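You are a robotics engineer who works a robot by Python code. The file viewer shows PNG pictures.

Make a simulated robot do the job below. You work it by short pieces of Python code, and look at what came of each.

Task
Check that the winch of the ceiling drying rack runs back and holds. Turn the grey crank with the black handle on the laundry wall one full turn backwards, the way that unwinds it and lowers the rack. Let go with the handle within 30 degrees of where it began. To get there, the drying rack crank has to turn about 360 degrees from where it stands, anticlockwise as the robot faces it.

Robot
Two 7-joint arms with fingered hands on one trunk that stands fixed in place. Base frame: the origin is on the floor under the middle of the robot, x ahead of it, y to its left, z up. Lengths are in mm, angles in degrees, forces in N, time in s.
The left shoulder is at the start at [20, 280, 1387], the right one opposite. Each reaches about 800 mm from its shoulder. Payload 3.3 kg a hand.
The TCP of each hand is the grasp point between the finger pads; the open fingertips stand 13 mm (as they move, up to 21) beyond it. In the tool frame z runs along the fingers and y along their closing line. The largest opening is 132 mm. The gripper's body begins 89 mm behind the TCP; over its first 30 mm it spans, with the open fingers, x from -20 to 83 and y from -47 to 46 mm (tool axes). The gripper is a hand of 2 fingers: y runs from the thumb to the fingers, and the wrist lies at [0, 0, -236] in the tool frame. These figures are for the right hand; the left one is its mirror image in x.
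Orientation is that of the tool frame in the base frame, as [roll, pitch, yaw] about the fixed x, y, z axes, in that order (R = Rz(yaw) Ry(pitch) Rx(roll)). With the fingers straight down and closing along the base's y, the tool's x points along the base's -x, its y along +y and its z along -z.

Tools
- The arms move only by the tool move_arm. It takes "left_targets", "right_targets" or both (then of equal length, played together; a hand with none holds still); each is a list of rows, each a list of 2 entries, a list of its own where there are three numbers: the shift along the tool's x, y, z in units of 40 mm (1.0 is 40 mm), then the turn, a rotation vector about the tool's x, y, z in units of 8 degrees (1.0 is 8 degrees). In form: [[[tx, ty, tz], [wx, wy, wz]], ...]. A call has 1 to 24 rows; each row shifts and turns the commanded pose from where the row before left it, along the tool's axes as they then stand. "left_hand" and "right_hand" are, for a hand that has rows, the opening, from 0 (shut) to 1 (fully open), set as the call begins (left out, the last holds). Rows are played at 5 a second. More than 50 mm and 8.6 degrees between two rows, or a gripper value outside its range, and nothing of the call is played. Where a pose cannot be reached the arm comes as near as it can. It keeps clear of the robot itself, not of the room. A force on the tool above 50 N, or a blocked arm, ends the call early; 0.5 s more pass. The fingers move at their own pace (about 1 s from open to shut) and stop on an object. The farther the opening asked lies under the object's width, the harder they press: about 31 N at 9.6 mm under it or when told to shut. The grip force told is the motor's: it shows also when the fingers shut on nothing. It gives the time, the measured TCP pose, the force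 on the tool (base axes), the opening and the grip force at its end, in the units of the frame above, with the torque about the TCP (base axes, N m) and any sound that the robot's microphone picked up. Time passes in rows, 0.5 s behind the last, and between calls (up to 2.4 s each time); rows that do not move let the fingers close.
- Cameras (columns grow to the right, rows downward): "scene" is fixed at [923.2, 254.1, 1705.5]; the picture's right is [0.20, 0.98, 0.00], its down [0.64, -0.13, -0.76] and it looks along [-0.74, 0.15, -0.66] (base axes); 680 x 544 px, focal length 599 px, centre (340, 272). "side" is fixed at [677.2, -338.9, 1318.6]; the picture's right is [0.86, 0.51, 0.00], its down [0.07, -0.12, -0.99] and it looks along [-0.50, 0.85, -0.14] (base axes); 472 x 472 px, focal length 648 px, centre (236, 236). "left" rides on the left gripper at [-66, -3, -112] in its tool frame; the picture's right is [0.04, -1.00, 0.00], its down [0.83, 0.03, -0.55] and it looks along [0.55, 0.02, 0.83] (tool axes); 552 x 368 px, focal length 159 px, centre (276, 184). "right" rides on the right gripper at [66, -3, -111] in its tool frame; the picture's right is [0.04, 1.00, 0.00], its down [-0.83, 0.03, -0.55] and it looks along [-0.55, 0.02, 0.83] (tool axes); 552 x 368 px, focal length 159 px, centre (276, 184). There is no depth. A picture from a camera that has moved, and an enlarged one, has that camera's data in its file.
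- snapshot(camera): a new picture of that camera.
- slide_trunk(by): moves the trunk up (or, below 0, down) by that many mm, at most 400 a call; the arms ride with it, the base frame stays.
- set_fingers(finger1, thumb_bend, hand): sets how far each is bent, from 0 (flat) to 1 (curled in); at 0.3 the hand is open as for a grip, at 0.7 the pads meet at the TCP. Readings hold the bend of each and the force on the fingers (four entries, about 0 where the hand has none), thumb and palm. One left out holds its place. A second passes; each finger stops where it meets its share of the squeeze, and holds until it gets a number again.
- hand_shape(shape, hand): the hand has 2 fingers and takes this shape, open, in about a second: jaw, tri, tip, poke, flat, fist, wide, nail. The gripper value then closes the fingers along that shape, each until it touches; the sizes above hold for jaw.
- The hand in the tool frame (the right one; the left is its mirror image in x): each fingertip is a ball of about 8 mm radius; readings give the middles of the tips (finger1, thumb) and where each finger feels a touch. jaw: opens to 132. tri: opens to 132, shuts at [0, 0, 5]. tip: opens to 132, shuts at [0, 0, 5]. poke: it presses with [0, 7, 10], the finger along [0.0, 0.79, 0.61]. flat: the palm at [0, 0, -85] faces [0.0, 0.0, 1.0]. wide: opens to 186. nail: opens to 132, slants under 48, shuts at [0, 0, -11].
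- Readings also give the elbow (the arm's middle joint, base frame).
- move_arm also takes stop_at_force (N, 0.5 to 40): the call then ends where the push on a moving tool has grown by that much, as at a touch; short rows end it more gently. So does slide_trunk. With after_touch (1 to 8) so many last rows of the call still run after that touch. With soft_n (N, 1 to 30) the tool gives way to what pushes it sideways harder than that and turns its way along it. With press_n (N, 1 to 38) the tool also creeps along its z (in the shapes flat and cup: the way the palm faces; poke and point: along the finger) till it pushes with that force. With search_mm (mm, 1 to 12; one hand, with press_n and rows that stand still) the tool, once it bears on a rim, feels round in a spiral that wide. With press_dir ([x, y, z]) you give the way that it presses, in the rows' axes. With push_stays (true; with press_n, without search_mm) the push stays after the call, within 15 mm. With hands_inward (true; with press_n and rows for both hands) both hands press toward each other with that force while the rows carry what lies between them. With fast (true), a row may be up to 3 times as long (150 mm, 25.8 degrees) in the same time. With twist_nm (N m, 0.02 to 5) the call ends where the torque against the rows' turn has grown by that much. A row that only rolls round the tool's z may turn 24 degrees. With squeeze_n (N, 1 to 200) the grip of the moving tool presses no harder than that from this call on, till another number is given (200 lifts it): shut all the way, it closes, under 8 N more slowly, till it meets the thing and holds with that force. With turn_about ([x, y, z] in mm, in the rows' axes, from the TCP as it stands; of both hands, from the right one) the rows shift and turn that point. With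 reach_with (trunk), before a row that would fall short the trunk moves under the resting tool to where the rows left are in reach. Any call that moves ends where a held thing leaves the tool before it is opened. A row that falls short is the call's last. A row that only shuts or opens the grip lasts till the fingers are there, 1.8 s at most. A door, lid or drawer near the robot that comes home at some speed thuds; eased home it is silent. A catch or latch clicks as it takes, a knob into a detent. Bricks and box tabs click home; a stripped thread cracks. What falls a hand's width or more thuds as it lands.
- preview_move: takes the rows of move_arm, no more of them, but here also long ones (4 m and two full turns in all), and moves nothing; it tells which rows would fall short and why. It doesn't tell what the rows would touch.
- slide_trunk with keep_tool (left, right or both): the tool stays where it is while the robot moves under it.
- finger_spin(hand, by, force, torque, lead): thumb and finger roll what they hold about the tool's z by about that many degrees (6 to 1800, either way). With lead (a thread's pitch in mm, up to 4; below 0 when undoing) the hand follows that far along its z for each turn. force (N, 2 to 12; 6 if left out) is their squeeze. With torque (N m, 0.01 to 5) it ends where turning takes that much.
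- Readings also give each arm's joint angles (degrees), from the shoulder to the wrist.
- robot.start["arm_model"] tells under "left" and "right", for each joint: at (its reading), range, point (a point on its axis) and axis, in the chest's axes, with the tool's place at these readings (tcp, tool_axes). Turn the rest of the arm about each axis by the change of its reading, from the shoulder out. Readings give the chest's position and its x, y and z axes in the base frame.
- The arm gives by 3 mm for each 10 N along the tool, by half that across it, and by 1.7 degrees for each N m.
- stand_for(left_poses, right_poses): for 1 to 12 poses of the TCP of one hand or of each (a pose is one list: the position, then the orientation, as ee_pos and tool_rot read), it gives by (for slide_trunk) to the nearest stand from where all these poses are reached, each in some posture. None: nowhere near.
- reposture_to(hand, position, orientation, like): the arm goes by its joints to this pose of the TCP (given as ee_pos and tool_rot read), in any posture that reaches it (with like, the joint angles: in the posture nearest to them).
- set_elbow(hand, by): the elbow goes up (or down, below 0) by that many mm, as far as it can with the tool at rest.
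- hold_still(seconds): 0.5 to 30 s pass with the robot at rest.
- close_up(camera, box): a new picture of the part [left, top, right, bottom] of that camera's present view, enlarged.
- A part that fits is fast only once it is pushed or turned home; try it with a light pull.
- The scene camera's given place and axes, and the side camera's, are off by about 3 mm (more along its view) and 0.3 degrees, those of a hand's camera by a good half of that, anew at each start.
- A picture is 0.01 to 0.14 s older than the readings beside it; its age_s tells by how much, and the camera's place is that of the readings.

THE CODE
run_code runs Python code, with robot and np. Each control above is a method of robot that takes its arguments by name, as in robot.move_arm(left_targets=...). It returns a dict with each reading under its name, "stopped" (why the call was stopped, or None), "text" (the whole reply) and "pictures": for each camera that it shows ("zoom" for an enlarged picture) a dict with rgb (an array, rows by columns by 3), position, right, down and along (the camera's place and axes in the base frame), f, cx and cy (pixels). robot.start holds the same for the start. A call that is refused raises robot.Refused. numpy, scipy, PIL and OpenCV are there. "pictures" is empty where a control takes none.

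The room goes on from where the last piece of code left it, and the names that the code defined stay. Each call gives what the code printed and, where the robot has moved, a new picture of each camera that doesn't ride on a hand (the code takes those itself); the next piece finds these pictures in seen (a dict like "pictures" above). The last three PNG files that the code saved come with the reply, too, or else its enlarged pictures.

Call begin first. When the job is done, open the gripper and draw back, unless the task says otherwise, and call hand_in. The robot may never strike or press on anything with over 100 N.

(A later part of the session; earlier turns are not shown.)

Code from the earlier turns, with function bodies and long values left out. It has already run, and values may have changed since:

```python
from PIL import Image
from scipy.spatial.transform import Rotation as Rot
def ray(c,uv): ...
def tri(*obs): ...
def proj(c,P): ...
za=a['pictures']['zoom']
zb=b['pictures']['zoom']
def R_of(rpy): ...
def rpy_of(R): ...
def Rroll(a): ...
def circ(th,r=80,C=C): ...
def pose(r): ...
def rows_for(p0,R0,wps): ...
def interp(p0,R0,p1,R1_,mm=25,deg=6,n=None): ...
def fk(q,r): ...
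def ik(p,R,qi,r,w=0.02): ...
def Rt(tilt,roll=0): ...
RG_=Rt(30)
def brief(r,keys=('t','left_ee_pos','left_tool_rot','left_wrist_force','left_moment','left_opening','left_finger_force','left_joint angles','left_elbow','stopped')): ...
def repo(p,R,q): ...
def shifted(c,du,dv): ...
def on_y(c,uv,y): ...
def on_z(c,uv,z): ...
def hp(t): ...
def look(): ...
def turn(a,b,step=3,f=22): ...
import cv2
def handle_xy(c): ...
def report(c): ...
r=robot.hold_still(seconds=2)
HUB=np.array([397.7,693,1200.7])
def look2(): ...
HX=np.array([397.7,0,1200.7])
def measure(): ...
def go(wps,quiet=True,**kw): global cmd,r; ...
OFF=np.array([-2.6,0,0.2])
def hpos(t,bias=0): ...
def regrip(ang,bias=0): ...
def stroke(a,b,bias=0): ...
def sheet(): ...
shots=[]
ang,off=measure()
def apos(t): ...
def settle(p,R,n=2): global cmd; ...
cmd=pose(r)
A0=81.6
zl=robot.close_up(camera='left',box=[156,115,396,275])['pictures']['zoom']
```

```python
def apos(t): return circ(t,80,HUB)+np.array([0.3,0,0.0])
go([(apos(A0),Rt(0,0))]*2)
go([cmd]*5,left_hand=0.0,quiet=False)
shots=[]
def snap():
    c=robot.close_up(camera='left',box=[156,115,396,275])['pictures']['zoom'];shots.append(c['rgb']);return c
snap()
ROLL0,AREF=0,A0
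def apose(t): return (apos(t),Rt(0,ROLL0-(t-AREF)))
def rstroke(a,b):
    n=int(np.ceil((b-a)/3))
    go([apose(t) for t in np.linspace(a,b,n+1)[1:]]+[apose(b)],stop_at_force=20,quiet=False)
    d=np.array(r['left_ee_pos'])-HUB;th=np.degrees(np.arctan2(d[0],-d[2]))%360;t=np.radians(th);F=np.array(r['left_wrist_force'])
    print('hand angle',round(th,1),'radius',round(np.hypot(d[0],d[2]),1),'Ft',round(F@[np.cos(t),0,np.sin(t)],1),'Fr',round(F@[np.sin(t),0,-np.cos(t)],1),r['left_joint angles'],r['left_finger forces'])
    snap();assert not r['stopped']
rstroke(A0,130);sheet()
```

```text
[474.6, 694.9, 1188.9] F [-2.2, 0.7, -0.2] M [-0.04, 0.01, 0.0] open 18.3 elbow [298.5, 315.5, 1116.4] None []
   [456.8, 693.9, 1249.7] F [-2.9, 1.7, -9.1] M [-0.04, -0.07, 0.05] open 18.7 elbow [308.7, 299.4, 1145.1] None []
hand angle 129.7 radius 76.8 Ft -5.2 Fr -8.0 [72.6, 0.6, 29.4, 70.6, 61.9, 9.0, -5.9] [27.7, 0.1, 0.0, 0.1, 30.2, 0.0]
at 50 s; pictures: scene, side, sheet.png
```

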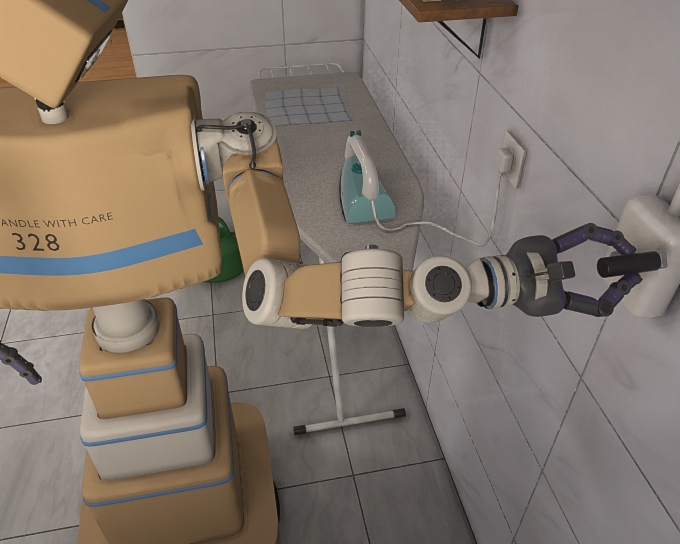

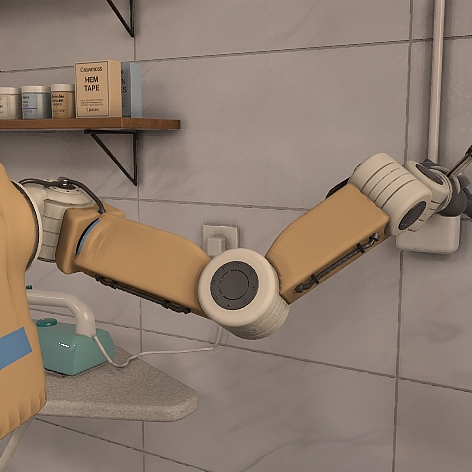

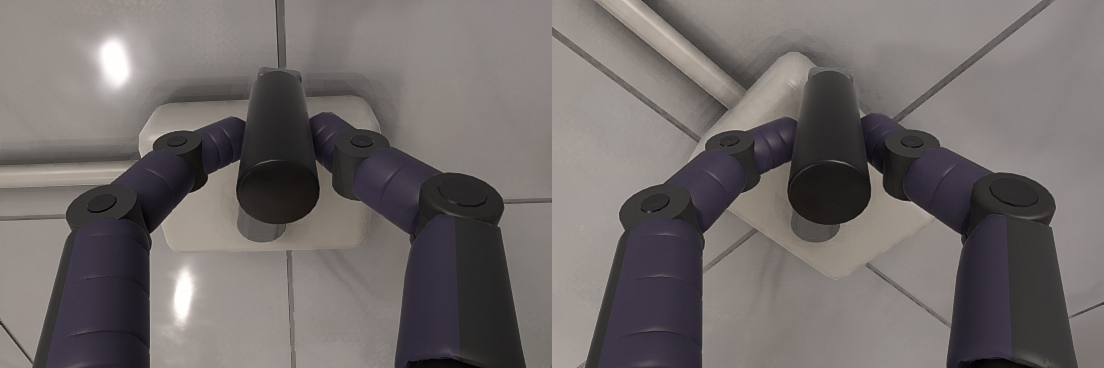

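```python
def apos(t): return circ(t,78.5,HUB)+np.array([0.0,0,0.0])
shots=[]
rstroke(130,180)
rstroke(180,230);sheet()
```

```text
[398.2, 694.5, 1276.0] F [4.3, 2.3, -16.6] M [-0.07, 0.03, 0.01] open 18.7 elbow [309.1, 270.2, 1141.6] None []
hand angle 179.6 radius 75.3 Ft -4.4 Fr -16.6 [72.0, -5.4, 35.5, 93.4, 54.1, 3.3, 25.1] [30.2, 0.1, 0.0, 0.0, 31.3, 0.0]
   [343.4, 694.6, 1252.1] F [15.1, 4.2, -10.6] M [-0.11, 0.08, -0.01] open 18.7 elbow [295.9, 243.3, 1117.6] None []
hand angle 226.6 radius 74.8 Ft -2.7 Fr -18.3 [68.0, -11.2, 43.5, 111.3, 45.1, -4.0, 66.3] [30.7, 0.1, 0.0, 0.1, 30.3, 0.0]
at 58 s; pictures: scene, side, sheet.png
```

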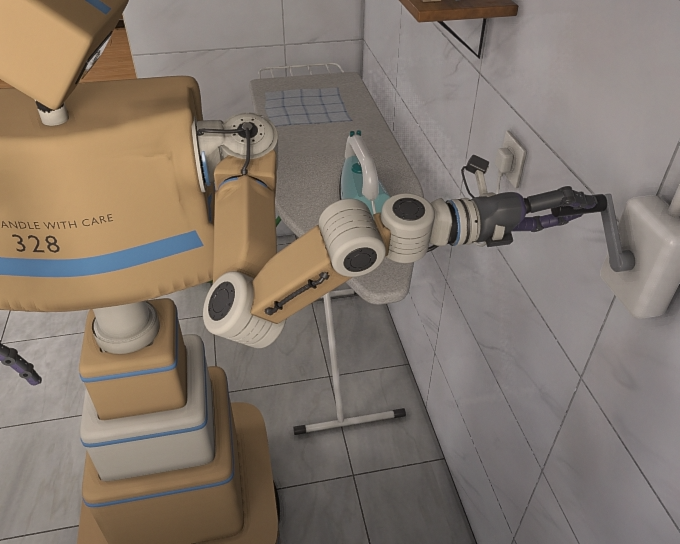

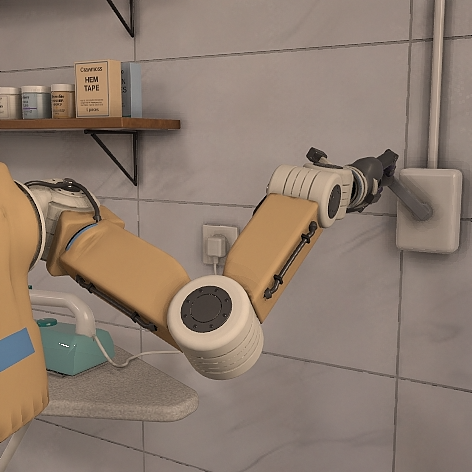

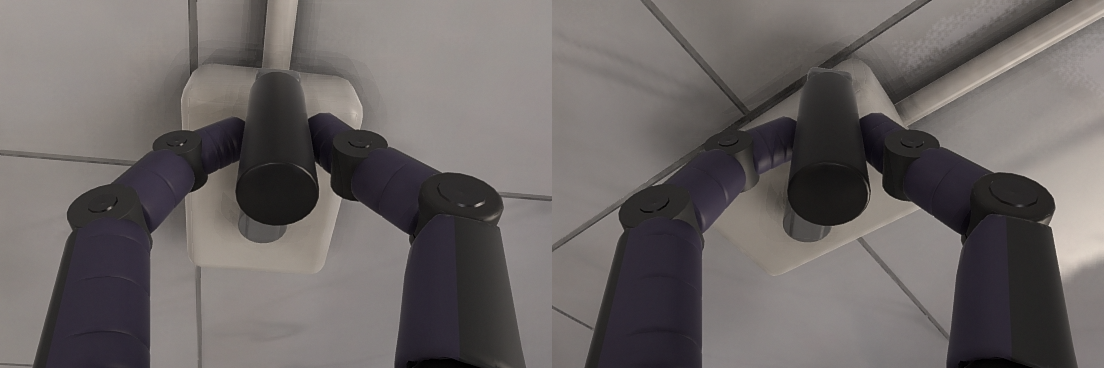

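```python
HUB2=np.array([398.8,693,1199.7])
pm=np.array(r['left_ee_pos']);pm[1]=693
go([(pm,cmd[1])]*4,quiet=False)
go([cmd]*5,left_hand=0.45,quiet=False)
go([cmd]*3,quiet=False)
shots=[];c=snap()
print(r['left_tool_rot'],rpy_of(cmd[1]),cmd[0])
```

```text
[344.5, 694.2, 1253.0] F [6.8, 3.6, -11.6] M [-0.08, 0.09, -0.02] open 18.8 elbow [299.9, 244.5, 1118.6] None []
   [345.0, 693.3, 1255.5] F [-0.4, 0.5, 0.3] M [0.0, 0.03, -0.03] open 59.3 elbow [300.2, 244.7, 1121.8] None []
   [345.0, 693.3, 1255.6] F [0.7, -0.4, 0.6] M [0.02, 0.02, -0.02] open 59.3 elbow [300.2, 244.7, 1121.8] None []
[-90.5, 32.0, 0.0] [-90.   31.6   0. ] [ 343.4  693.  1252.1]
at 62 s; pictures: scene, side, 104_zoom.png
```

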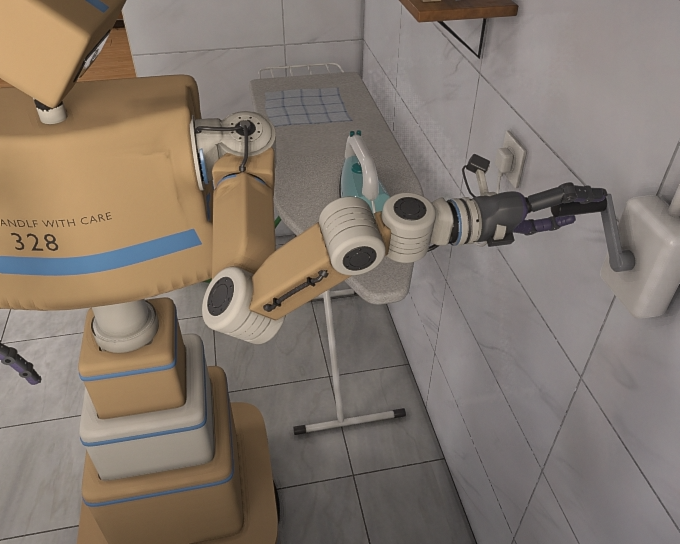

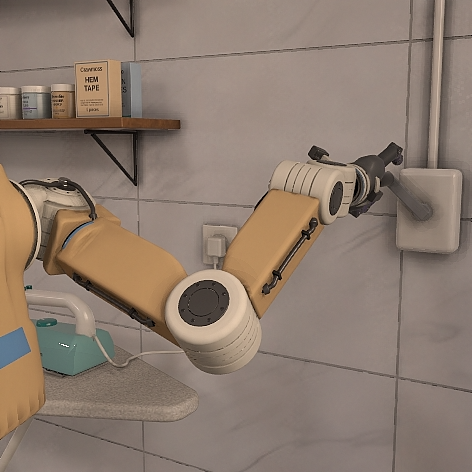

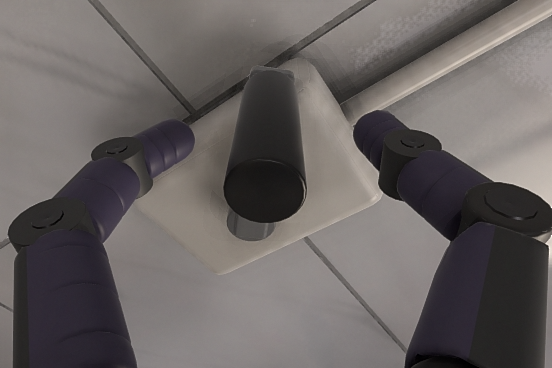

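```python
Hn=on_y(c,(265,190),661);Hb=on_y(c,(271,91),729);print(Hn,Hb)
d=Hb-HUB;print(np.degrees(np.arctan2(d[0],-d[2]))%360,np.hypot(d[0],d[2]))
ROLLN=ROLL0-(230-AREF)
pc=np.array([(Hn[0]+Hb[0])/2,693,(Hn[2]+Hb[2])/2]);print(pc)
wps=[(pc,Rt(0,ROLLN))]+[(pc,Rt(0,ROLLN+k*10)) for k in range(1,19)]
full=wps[::3]+[(circ(t,78,HUB2),Rt(0,ROLLN+180-(t-228))) for t in np.linspace(228,360,14)[1:]]
print(robot.preview_move(left_targets=rows_for(*cmd,full))['text'])
go(wps[:1]*2,quiet=False)
```

```text
[ 340.56  661.   1254.5 ] [ 340.94  729.   1254.68]
226.439036195108 78.3278846269284
[ 340.75  693.   1254.59]
every row is in reach
left fingertips at the last pose, as now bent (base frame): [[360.0, 698.0, 1115.0], [435.0, 698.0, 1129.0]]
   [339.5, 691.5, 1254.3] F [-0.9, -0.2, 0.4] M [-0.01, -0.01, 0.02] open 59.3 elbow [300.3, 242.5, 1119.5] None []
at 63 s; pictures: scene, side
```

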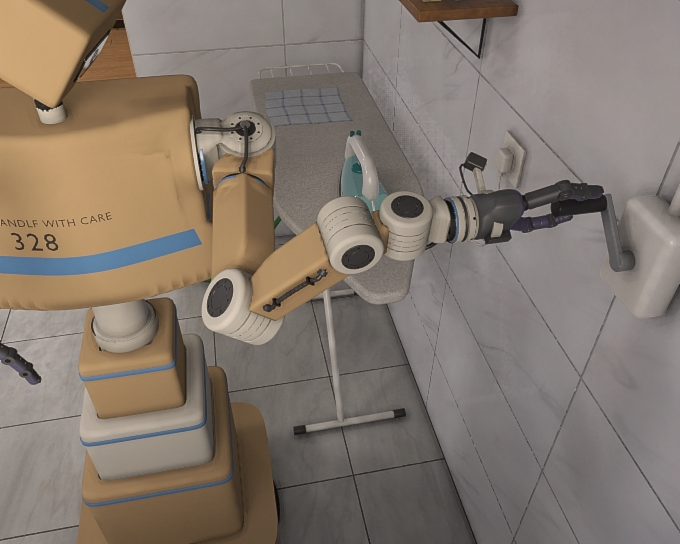

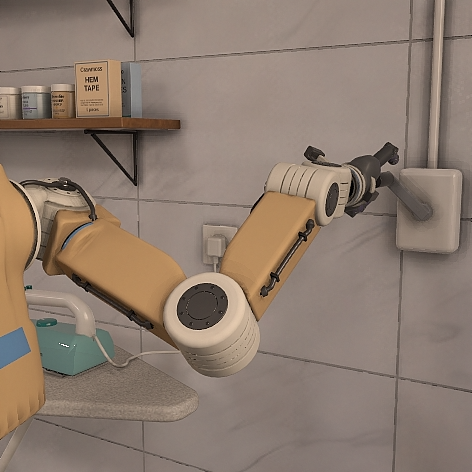

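```python
go(wps[1:]+wps[-1:],quiet=False)
print(r['left_joint angles'],r['left_tool_rot'],rpy_of(cmd[1]))
c=snap()
for y in (661,698,729): print(proj(c,[pc[0],y,pc[2]]))
```

```text
[338.9, 692.3, 1254.7] F [0.3, -0.2, 0.2] M [0.02, 0.03, -0.02] open 59.3 elbow [281.4, 311.7, 1077.7] None []
[58.7, 3.6, 23.4, 107.9, 68.4, -10.2, -105.5] [89.7, -31.5, -179.7] [ 90.  -31.6 180. ]
[275.   190.59]
[275.45 125.91]
[275.69  91.13]
at 67 s; pictures: scene, side, 110_zoom.png
```

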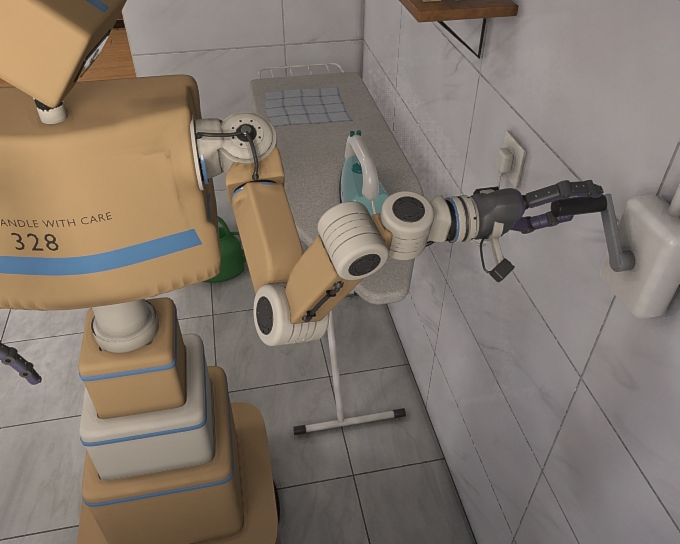

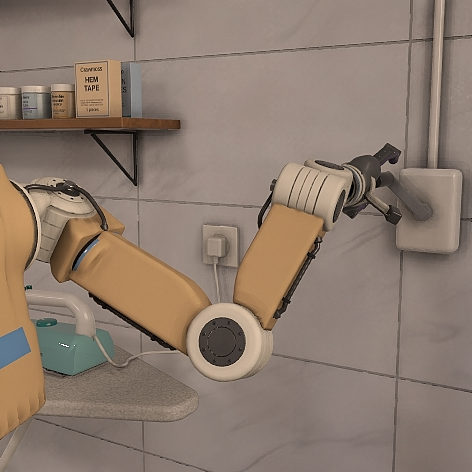

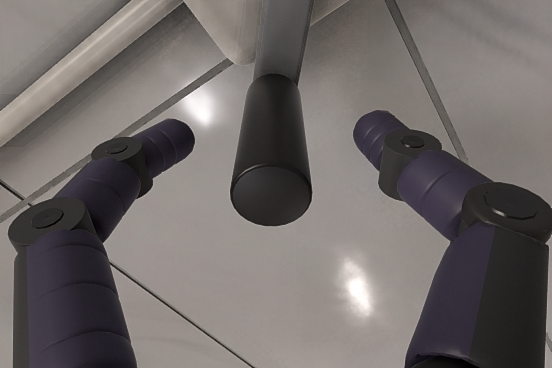

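```python
go([cmd]*5,left_hand=0.0,quiet=False)
AREF=226.5;ROLL0=ROLLN+180
RAD=78.6
def apos(t): return circ(t,RAD,HUB)
shots=[];snap()
rstroke(226.5,270);sheet()
```

```text
[339.1, 693.0, 1255.3] F [-1.0, 2.0, -0.2] M [0.01, -0.01, -0.04] open 21.0 elbow [281.4, 311.7, 1077.7] None []
   [317.7, 694.8, 1203.3] F [-1.7, 2.1, 2.0] M [0.07, 0.09, 0.02] open 21.2 elbow [256.8, 292.3, 1038.6] None []
hand angle 268.1 radius 80.0 Ft -1.9 Fr 1.8 [49.5, -1.1, 30.4, 114.9, 61.2, -11.3, -58.3] [28.0, 0.0, 0.0, 0.0, 27.7, 0.0]
at 74 s; pictures: scene, side, sheet.png
```

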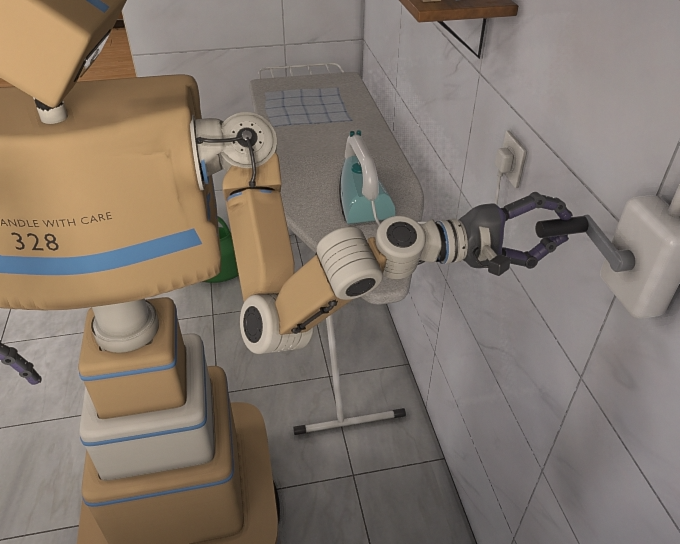

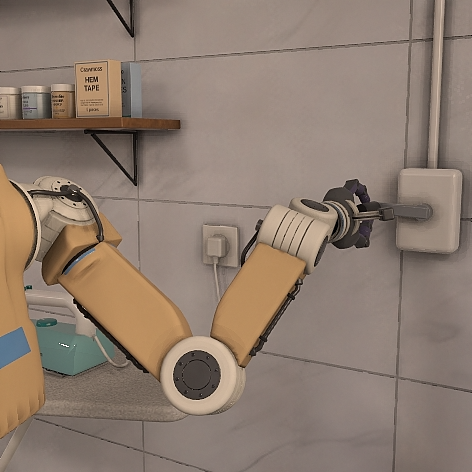

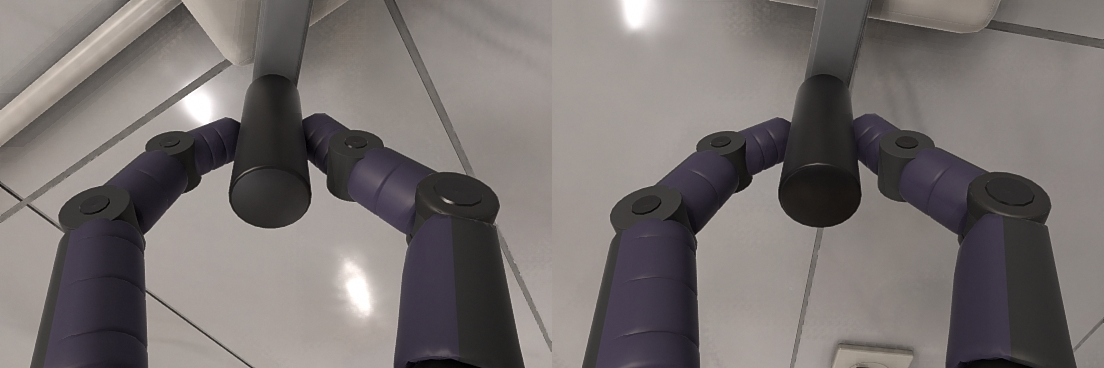

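```python
RAD=79.3
shots=[]
rstroke(270,315)
rstroke(315,362);sheet()
```

```text
[339.2, 694.0, 1144.8] F [-3.5, 3.0, 1.4] M [-0.02, 0.13, 0.02] open 20.8 elbow [238.7, 266.1, 1016.9] None []
hand angle 313.7 radius 80.9 Ft -3.4 Fr 1.6 [45.2, -6.6, 37.0, 108.2, 52.6, -4.2, -1.7] [27.7, 0.0, 0.0, 0.1, 27.3, 0.0]
   [399.4, 693.0, 1117.3] F [-2.5, 1.8, 0.2] M [-0.01, 0.06, 0.04] open 20.8 elbow [264.8, 250.7, 1047.0] None []
hand angle 1.2 radius 83.4 Ft -2.5 Fr -0.3 [52.8, -9.9, 45.4, 91.8, 44.6, 8.6, 50.8] [29.8, 0.0, 0.0, 0.0, 27.3, 0.0]
at 81 s; pictures: scene, side, sheet.png
```

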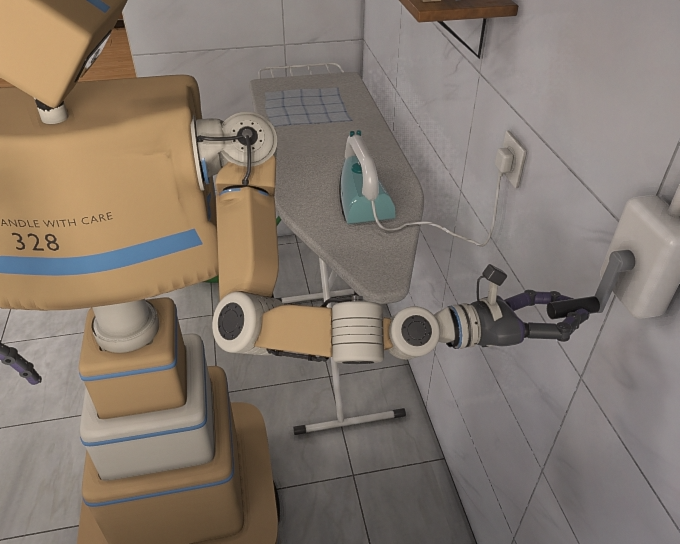

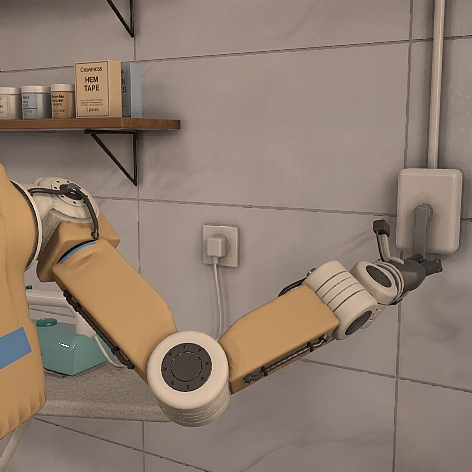

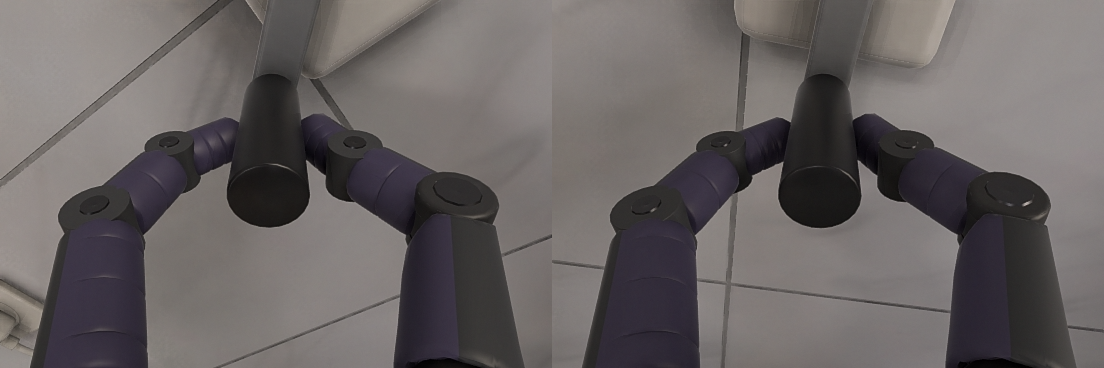

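```python
go([cmd]*6,left_hand=0.7,quiet=False)
Rn=cmd[1]
tgt=np.array([cmd[0][0],600,cmd[0][2]])
wps=interp(*cmd,tgt,Rn,mm=10)
pr=robot.preview_move(left_targets=rows_for(*cmd,wps));print(pr['text'])
if 'every row' in pr['text']:
    go(wps+wps[-1:],quiet=False)
else:
    go(wps[:6],quiet=False)
print(r['left_joint angles'])
```

```text
[400.2, 693.7, 1121.7] F [0.1, 0.1, 0.0] M [0.02, -0.02, 0.0] open 89.2 elbow [268.0, 250.2, 1047.2] None []
every row is in reach
left fingertips at the last pose, as now bent (base frame): [[348.0, 605.0, 1109.0], [453.0, 604.0, 1135.0]]
   [400.5, 600.1, 1121.1] F [-0.4, -0.4, -0.6] M [0.0, 0.01, 0.02] open 89.2 elbow [232.1, 229.4, 1017.5] None []
[42.9, -11.5, 18.8, 97.3, 69.7, 9.1, 55.1]
at 87 s; pictures: scene, side
```

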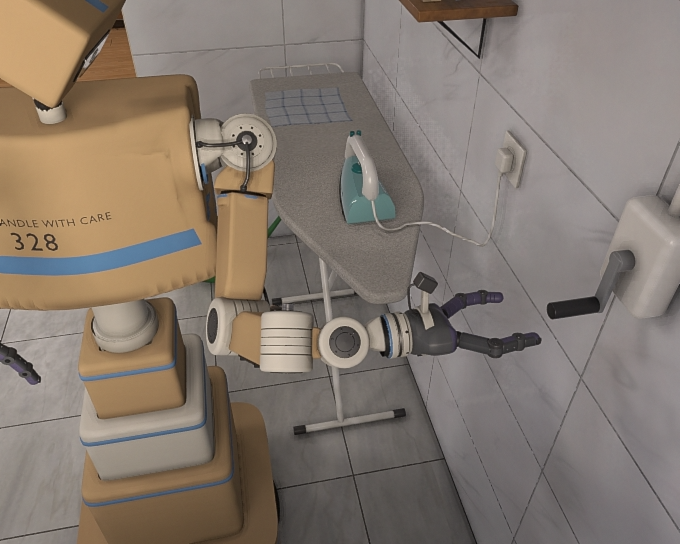

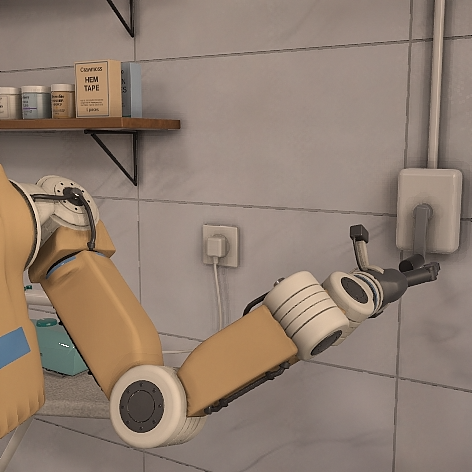

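```python
R2=Rot.from_euler('z',-45,degrees=True).as_matrix()@Rn
wps=interp(*cmd,np.array([455,545,1130.]),R2,mm=10,deg=5)
pr=robot.preview_move(left_targets=rows_for(*cmd,wps));print(pr['text'])
if 'every row' in pr['text']: go(wps+wps[-1:],quiet=False,left_hand=1.0)
r=robot.hold_still(seconds=5);brief(r)
a2=robot.close_up(camera='scene',box=[530,180,680,340])['pictures']['zoom']
b2=robot.close_up(camera='side',box=[372,160,472,290])['pictures']['zoom']
Image.fromarray(np.hstack([za['rgb'],a2['rgb']])).save('cmp_scene.png')
Image.fromarray(np.hstack([zb['rgb'],b2['rgb']])).save('cmp_side.png')
```

```text
every row is in reach
left fingertips at the last pose, as now bent (base frame): [[421.0, 587.0, 1117.0], [495.0, 511.0, 1143.0]]
   [456.4, 546.4, 1129.2] F [0.7, 0.2, 0.1] M [-0.03, 0.01, 0.03] open 131.7 elbow [150.2, 264.0, 945.2] None []
{'t': 94.1, 'left_ee_pos': [456.5, 546.2, 1129.7], 'left_tool_rot': [-90.2, 76.4, -44.9], 'left_wrist_force': [-1.5, 0.3, 0.6], 'left_moment': [0.0, 0.02, 0.02], 'left_opening': 131.7, 'left_finger_force': 0.1, 'left_joint angles': [21.2, -4.1, 14.3, 129.0, 46.1, -41.4, 58.9], 'left_elbow': [150.2, 264.0, 945.2], 'stopped': None}
  > stops so far: 1
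at 94 s; pictures: scene, side, cmp_scene.png, cmp_side.png
```

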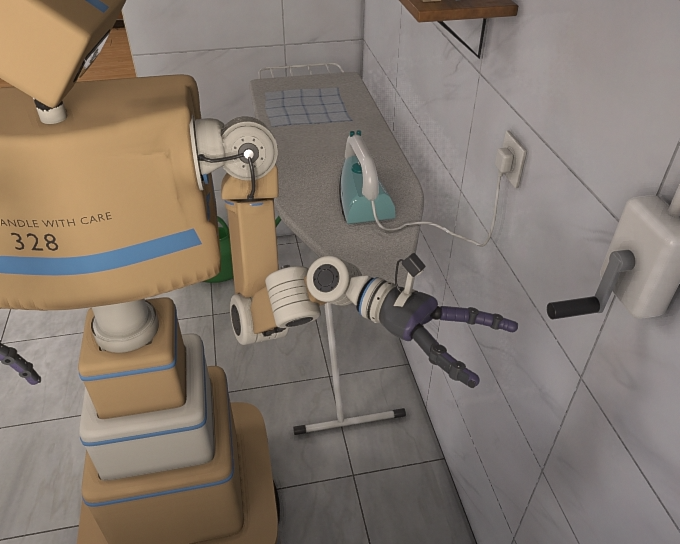

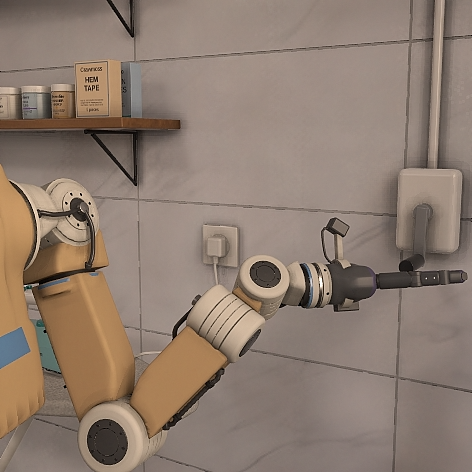

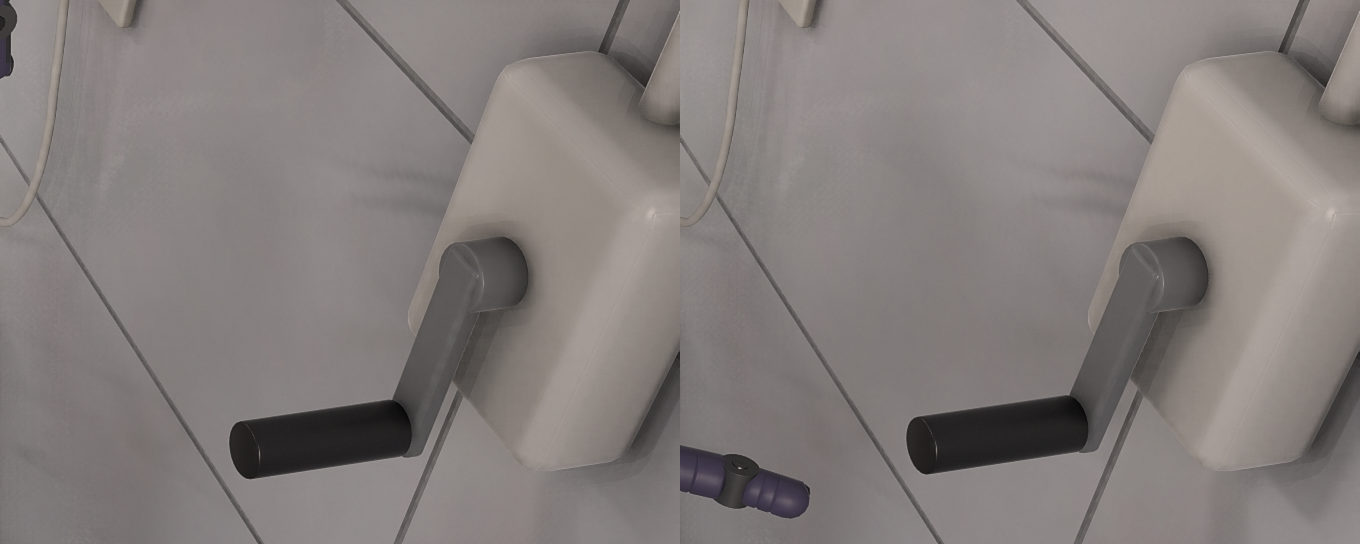

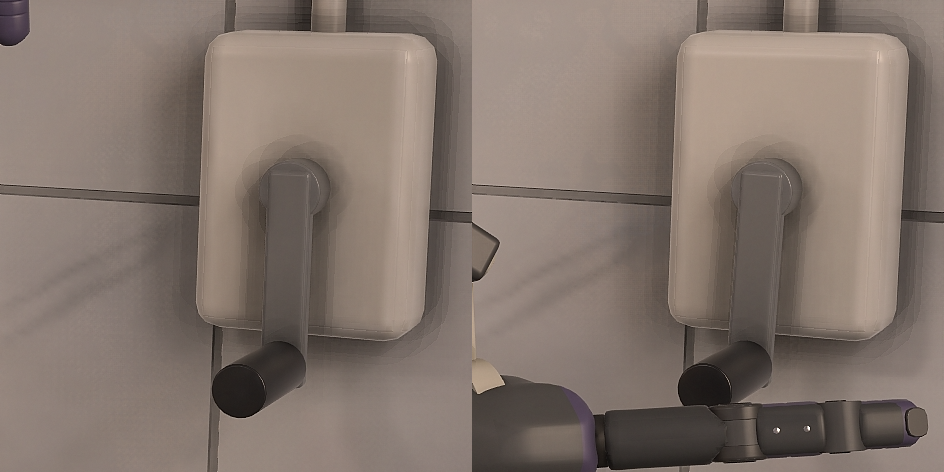

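Request:
hand_in()

```text
Handed in.
```

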